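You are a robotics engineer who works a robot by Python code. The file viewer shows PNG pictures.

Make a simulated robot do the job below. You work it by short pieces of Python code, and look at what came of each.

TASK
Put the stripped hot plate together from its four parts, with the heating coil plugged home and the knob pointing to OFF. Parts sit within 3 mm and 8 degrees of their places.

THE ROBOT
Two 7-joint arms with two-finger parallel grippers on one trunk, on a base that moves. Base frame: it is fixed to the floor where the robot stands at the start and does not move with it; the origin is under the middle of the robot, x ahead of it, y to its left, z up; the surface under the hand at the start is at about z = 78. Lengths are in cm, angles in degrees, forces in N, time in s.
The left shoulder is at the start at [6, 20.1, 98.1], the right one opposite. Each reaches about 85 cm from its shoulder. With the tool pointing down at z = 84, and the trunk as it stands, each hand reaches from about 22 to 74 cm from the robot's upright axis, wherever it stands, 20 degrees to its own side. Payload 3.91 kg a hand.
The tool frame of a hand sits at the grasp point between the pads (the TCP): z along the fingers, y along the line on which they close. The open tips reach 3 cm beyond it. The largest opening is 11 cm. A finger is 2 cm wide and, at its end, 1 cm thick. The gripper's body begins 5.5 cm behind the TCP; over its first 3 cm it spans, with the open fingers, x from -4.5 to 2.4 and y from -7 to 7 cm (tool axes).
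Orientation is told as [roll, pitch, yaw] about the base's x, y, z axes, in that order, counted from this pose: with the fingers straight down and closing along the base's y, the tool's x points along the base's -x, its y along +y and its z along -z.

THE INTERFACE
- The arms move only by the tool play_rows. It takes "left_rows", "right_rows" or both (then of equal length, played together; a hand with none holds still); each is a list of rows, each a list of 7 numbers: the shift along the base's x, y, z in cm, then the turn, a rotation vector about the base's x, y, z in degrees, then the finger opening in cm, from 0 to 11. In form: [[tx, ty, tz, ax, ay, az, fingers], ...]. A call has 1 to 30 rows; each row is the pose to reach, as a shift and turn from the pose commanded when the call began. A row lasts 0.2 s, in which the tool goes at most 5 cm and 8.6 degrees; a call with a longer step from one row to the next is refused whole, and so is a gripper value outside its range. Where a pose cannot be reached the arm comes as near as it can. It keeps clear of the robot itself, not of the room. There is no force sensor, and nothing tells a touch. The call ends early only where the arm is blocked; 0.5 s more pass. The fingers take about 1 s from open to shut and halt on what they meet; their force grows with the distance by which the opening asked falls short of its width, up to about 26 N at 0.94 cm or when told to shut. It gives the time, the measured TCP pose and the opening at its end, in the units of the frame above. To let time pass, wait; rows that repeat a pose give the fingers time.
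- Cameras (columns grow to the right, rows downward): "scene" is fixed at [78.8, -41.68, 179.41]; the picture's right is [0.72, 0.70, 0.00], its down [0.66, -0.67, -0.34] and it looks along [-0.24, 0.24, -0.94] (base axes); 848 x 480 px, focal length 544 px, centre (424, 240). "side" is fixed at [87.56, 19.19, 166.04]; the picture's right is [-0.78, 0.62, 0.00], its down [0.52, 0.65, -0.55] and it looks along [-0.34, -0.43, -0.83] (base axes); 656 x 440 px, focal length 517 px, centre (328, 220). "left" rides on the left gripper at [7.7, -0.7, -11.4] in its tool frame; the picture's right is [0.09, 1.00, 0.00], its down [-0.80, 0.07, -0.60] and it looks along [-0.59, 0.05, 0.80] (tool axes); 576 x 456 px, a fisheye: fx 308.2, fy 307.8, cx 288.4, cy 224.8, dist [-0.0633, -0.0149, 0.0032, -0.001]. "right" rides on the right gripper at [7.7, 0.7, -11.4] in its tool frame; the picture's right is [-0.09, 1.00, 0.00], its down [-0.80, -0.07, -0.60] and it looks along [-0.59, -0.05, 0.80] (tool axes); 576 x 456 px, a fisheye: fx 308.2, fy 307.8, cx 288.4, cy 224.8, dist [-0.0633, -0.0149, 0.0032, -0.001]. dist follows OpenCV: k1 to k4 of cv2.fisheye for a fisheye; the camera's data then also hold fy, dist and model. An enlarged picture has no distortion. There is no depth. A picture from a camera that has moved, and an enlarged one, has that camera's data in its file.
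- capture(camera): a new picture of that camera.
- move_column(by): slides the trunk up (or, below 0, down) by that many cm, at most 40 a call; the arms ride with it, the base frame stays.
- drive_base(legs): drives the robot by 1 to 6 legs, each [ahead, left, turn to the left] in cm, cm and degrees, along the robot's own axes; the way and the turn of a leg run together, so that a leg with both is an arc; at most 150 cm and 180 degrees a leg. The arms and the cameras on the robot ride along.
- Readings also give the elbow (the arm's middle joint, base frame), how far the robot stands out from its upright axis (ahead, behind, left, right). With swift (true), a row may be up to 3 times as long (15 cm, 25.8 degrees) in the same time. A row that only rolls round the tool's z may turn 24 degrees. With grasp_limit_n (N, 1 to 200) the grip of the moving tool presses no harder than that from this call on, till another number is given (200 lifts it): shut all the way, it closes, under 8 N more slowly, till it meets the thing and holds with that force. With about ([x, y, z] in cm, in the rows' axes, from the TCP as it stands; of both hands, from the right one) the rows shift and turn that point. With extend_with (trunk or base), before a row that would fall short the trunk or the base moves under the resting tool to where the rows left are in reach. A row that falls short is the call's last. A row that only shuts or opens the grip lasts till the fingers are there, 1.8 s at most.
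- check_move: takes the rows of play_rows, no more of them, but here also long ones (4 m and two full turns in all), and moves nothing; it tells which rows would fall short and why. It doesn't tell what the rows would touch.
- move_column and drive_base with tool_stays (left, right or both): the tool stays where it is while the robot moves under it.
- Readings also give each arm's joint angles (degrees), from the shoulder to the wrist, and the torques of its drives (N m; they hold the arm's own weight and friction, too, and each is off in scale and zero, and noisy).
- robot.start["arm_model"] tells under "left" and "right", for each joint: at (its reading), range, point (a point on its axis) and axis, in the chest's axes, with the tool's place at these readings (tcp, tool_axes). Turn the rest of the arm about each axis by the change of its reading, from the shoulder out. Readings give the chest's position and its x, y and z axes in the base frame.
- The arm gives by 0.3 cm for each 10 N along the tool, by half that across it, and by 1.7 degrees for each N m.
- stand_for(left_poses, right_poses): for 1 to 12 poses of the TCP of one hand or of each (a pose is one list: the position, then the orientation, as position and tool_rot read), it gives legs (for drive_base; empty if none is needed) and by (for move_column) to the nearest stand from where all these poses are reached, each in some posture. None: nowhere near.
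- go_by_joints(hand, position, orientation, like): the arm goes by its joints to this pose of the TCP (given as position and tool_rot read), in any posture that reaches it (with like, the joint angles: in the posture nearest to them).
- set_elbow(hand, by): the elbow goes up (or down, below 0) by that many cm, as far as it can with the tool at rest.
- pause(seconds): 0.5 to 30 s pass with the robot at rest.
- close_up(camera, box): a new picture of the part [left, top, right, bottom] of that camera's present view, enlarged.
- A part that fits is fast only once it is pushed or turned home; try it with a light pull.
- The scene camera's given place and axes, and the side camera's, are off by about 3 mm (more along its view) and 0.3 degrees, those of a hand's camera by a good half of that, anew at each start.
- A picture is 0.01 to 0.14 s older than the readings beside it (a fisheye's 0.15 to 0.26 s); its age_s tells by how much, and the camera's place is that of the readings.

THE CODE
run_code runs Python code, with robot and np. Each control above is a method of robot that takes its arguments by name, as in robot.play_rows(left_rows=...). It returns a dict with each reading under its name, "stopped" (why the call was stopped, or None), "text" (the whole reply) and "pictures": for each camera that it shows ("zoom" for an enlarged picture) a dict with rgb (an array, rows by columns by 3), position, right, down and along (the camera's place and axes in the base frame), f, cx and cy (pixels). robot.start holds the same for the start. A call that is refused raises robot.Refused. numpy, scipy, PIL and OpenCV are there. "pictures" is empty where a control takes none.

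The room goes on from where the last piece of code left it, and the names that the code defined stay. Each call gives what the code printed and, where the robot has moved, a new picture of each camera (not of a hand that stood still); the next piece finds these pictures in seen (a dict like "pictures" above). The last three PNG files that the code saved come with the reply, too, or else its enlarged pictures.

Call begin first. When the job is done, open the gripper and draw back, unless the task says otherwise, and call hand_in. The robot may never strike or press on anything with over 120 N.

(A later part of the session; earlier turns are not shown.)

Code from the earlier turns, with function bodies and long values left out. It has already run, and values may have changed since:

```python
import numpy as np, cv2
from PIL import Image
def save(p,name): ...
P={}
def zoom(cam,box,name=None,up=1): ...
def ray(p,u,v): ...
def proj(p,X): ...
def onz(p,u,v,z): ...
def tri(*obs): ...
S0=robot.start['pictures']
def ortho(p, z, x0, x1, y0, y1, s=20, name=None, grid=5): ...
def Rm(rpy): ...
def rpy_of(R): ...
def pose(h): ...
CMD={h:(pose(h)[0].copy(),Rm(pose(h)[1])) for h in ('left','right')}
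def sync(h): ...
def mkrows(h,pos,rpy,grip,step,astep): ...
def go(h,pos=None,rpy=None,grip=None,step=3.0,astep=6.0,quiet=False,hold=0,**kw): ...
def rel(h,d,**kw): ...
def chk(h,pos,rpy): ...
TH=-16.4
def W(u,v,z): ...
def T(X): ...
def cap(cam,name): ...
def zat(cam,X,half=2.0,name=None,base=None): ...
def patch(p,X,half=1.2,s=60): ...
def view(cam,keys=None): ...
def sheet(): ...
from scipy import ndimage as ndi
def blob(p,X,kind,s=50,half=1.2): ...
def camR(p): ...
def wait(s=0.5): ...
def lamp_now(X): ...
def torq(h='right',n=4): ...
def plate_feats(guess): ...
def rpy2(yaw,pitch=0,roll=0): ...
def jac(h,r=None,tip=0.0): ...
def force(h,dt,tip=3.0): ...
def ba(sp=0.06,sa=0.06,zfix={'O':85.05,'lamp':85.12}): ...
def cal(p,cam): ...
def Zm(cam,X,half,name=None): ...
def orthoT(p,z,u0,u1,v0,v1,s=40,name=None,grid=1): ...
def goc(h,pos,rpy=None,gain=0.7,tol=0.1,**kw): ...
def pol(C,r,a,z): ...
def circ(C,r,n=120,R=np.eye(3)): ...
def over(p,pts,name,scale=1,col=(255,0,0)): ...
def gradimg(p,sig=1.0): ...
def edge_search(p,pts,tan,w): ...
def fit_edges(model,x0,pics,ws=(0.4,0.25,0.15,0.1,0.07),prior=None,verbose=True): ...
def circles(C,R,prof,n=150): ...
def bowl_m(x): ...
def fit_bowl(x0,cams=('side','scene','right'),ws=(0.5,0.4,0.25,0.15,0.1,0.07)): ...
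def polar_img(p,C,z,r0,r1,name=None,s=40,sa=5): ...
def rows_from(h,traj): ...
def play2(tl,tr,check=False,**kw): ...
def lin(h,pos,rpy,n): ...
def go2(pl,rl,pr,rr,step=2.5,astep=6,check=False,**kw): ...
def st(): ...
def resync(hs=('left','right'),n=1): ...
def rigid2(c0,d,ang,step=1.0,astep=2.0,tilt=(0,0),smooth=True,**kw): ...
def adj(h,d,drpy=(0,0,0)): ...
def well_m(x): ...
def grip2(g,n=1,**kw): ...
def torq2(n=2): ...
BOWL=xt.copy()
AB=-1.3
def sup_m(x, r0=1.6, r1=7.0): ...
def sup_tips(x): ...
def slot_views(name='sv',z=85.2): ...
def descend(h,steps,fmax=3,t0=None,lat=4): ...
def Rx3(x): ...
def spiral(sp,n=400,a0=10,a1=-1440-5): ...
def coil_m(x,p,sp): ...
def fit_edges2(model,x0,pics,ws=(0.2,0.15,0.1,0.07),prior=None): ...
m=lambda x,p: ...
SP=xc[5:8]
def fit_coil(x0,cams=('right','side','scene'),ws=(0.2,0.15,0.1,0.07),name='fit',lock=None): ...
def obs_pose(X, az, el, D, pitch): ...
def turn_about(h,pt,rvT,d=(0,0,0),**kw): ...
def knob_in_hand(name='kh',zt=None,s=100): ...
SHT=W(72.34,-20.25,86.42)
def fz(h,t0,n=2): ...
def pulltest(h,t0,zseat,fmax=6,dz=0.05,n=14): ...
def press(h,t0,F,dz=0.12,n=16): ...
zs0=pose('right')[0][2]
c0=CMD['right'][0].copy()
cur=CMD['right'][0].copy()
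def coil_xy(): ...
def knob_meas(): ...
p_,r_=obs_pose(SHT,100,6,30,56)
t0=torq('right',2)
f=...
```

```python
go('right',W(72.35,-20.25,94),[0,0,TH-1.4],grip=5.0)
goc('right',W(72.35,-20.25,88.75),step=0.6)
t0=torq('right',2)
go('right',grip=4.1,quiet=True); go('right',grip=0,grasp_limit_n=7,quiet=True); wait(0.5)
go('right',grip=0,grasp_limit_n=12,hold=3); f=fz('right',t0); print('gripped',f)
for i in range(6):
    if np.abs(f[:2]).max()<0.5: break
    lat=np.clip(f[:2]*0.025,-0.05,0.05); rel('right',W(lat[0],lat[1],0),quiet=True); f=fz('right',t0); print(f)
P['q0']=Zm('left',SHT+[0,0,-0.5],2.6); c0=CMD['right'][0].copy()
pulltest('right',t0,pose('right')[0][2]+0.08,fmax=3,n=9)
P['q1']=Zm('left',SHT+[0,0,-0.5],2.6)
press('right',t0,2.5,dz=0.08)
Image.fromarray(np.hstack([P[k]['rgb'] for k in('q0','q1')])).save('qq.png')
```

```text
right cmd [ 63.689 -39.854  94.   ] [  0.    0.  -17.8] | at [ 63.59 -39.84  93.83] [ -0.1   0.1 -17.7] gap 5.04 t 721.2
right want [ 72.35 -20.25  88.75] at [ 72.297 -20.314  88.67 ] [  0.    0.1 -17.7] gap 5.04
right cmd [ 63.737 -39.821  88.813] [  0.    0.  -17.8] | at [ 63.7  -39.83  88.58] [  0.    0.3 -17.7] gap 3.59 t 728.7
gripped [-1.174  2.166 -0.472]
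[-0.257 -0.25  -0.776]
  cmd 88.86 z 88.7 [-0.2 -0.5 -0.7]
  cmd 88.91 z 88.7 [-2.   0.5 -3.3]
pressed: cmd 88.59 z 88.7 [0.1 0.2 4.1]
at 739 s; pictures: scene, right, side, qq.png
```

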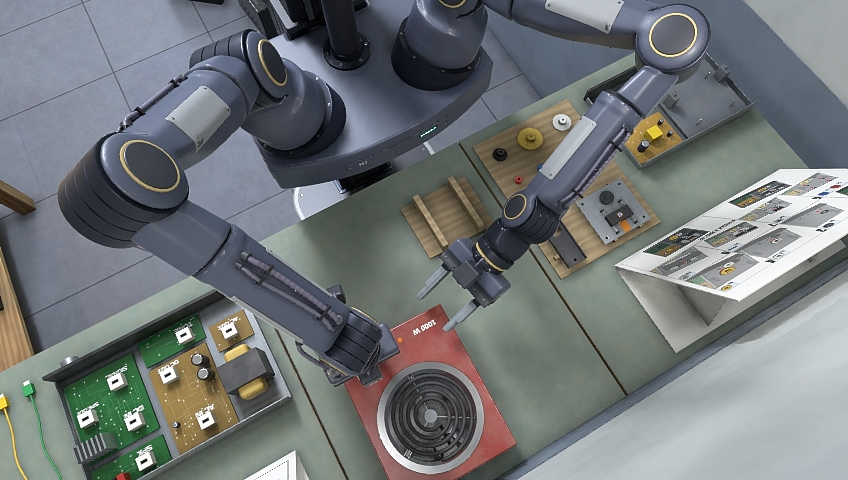

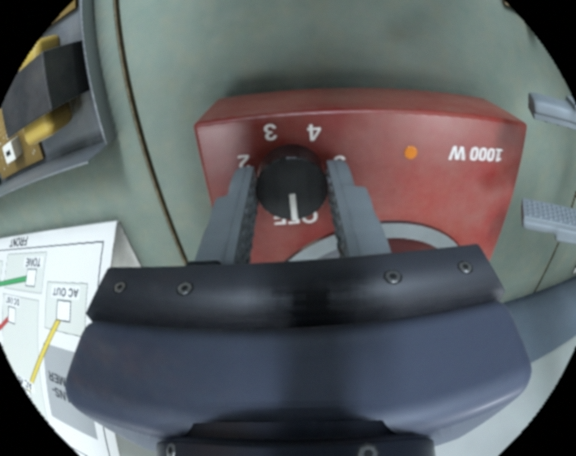

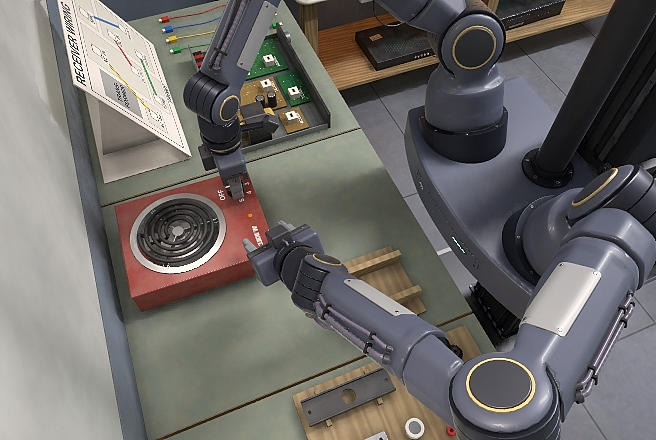

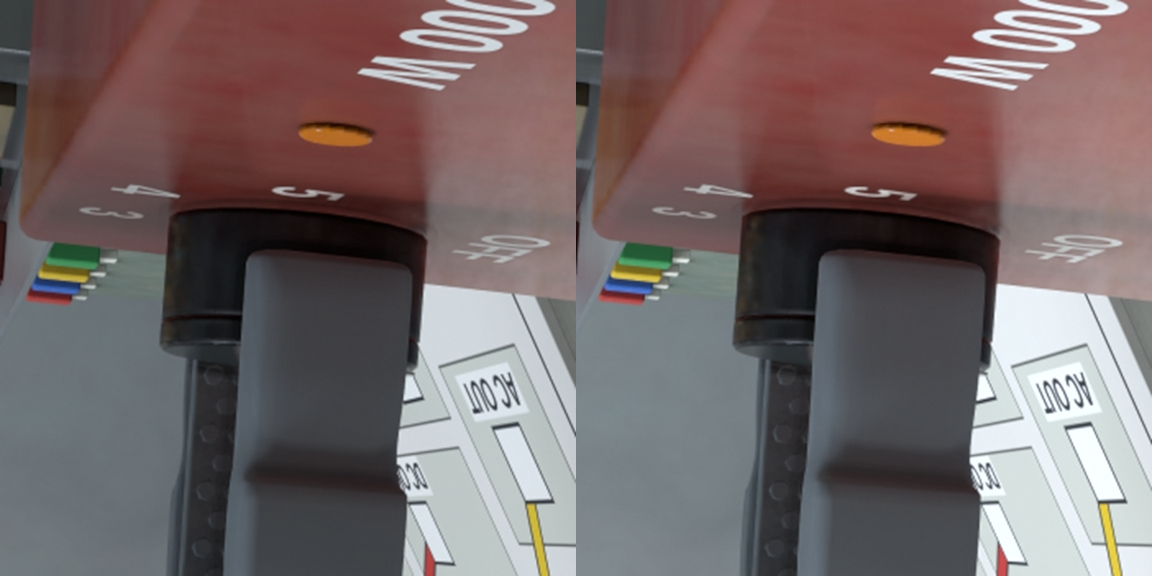

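```python
rel('right',[0,0,0.08],quiet=True)
go('right',grip=3.9,hold=3); go('right',grip=5.0,hold=1,grasp_limit_n=200); wait(0.5)
rel('right',[0,0,4],step=0.7)
go('right',grip=0); wait(0.5)
goc('right',W(72.35,-20.25,90.5),step=0.6)
t0=torq('right',2); press('right',t0,26,dz=0.13,n=18); wait(1)
rel('right',[0,0,2.5],step=0.3); rel('right',[0,0,5],step=1.5)
go('right',W(56,-32,108),[0,0,TH],grip=11)
go('left',CMD['left'][0]+W(-2,6,9))
go('left',W(54,36,110),[0,0,TH],grip=11); wait(2)
print('knob',knob_meas())
print('bowl',fit_bowl(BOWL,cams=('side','scene'),ws=(0.15,0.1,0.07)))
print('coil',fit_coil(np.array([85.0,-15.1,85.82,0,0,AB]),cams=('scene','side'),lock=5,name=None))
zs=Zm('scene',W(82,-15.2,85),13); zd=Zm('side',W(82,-15.2,85),13,'fd')
orthoT(zs,85.3,68,96,-27,-3,s=32,name='fs',grid=0)
now=robot.capture(camera='scene')['pictures']['scene']['rgb']; nd=robot.capture(camera='side')['pictures']['side']['rgb']
Image.fromarray(np.hstack([np.abs(now.astype(int)-S0['scene']['rgb']).clip(0,85).astype(np.uint8)*3,np.pad(np.abs(nd.astype(int)-S0['side']['rgb']).clip(0,85).astype(np.uint8)*3,((0,40),(0,0),(0,0)))])).save('diff.png')
```

```text
right cmd [ 63.7   -39.78   88.673] [  0.    0.  -17.8] | at [ 63.76 -39.77  88.59] [  0.    0.  -17.6] gap 3.89 t 741.4
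right cmd [ 63.7   -39.78   88.673] [  0.    0.  -17.8] | at [ 63.71 -39.82  88.62] [  0.    0.1 -17.6] gap 5.0 t 742.4
right cmd [ 63.7   -39.78   92.673] [  0.    0.  -17.8] | at [ 63.74 -39.74  92.62] [  0.    0.  -17.6] gap 5.0 t 744.5
right cmd [ 63.7   -39.78   92.673] [  0.    0.  -17.8] | at [ 63.7  -39.78  92.62] [  0.2   0.2 -17.7] gap 0.0 t 745.7
right want [ 72.35 -20.25  90.5 ] at [ 72.305 -20.27   90.33 ] [  0.2   0.2 -17.7] gap 0.0
pressed: cmd 88.75 z 89.97 [-2.4 -1.6 26.7]
right cmd [ 63.537 -39.784  91.25 ] [  0.    0.  -17.8] | at [ 63.49 -39.8   91.21] [  0.1   0.2 -17.7] gap 0.0 t 766.9
right cmd [ 63.537 -39.784  96.25 ] [  0.    0.  -17.8] | at [ 63.56 -39.81  96.28] [  0.1   0.2 -17.7] gap 0.0 t 768.1
right cmd [ 44.687 -46.509 108.   ] [  0.    0.  -16.4] | at [ 44.68 -46.66 107.92] [ -0.1  -0.1 -16.3] gap 10.93 t 770.3
left cmd [ 65.943 -17.63   98.565] [  0.  -56.  -96.4] | at [ 65.93 -17.47  98.45] [ -0.3 -56.  -96.1] gap 6.02 t 771.5
left cmd [ 61.967  19.289 110.   ] [  0.    0.  -16.4] | at [ 62.04  19.24 110.11] [  0.    0.  -16.2] gap 10.97 t 775.2
knob [array([ 73.385, -20.273,  -0.624]), array([ 73.378, -20.215,  -0.463])]
n 980 med 0.0121 inl 0.82
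bowl [ 84.991 -15.099  85.285   0.035   0.012]
n 1529 med 0.0111 inl 0.9
coil [ 85.004 -15.102  85.894   0.037  -0.021  -1.3  ]
at 777 s; pictures: scene, right, left, side, fd.png, fs.png, diff.png
```

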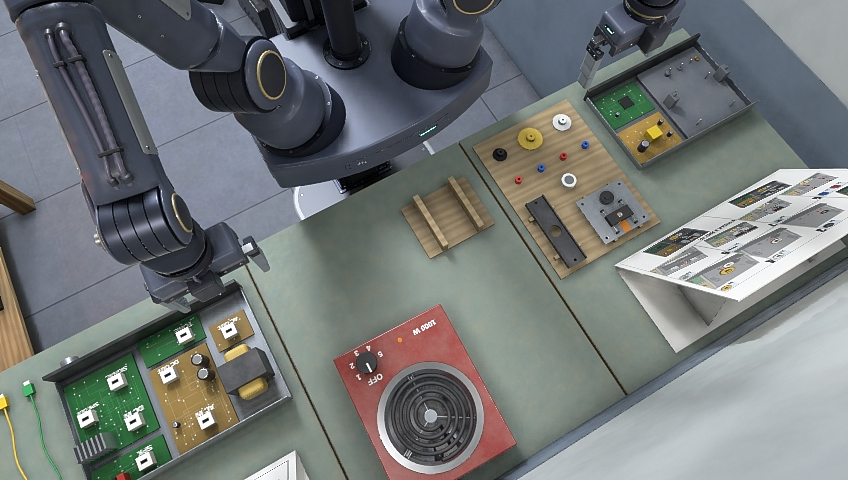

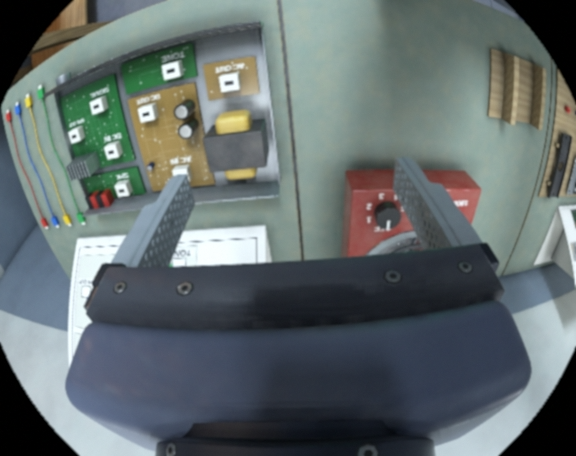

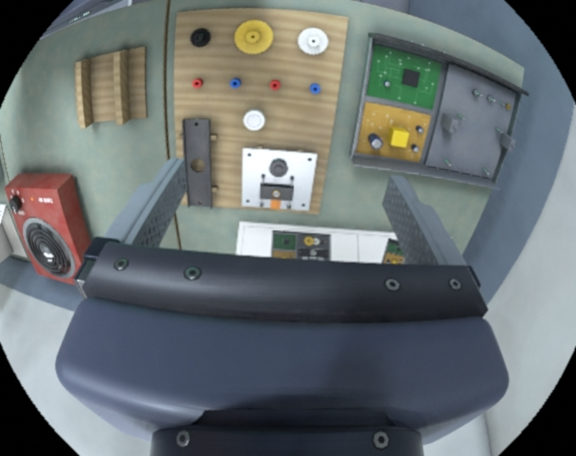

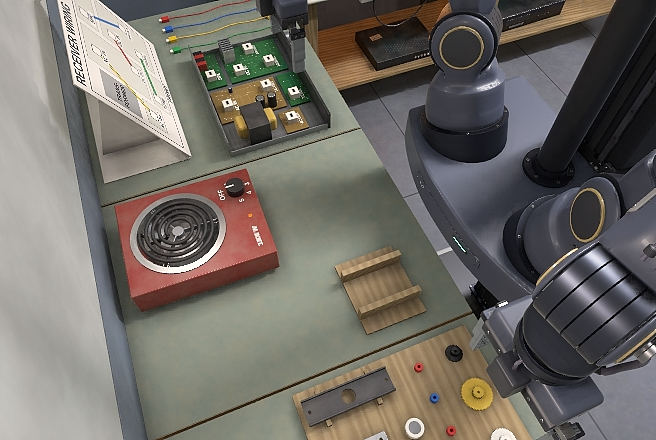

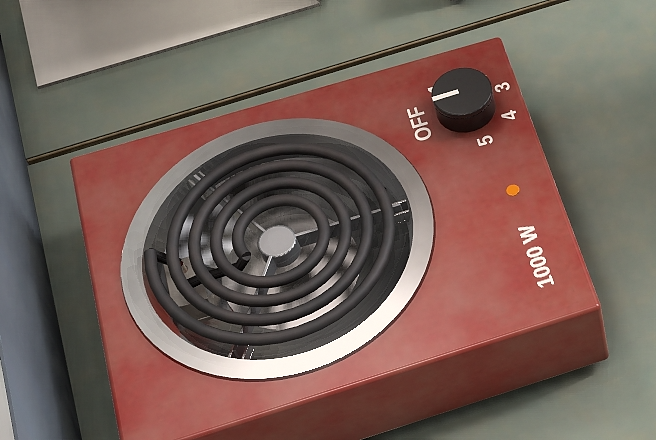

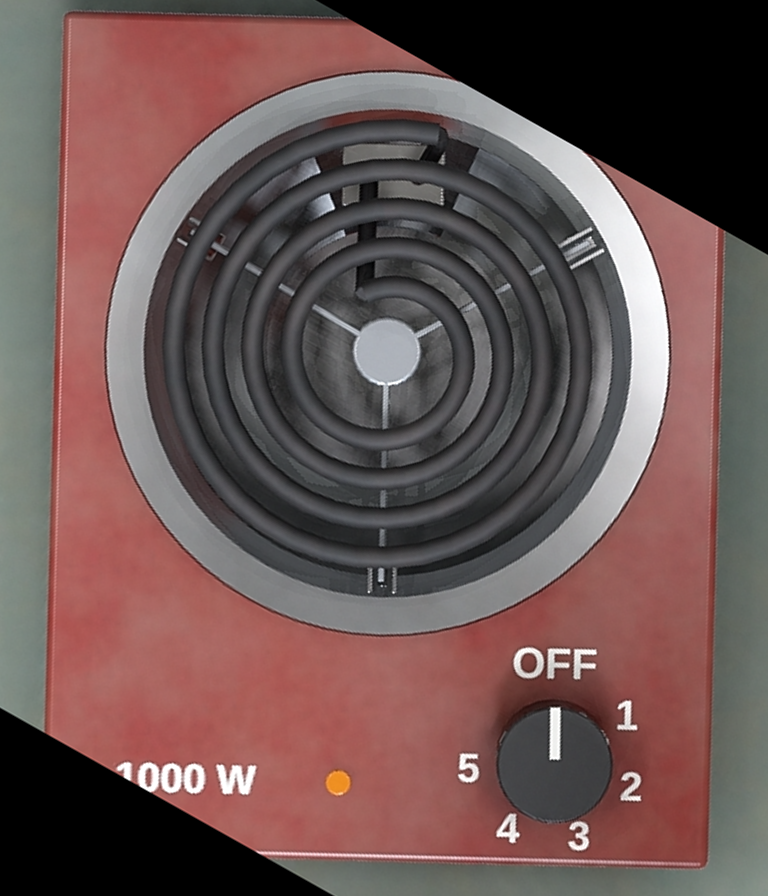

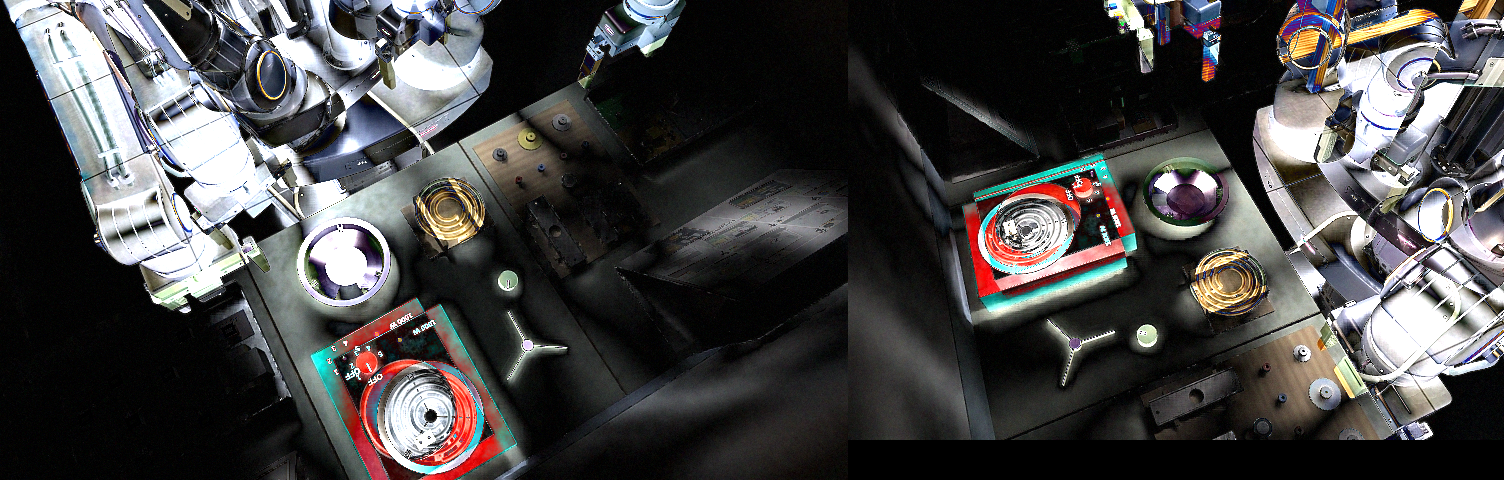

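Request:
hand_in()

```text
Handed in.
```

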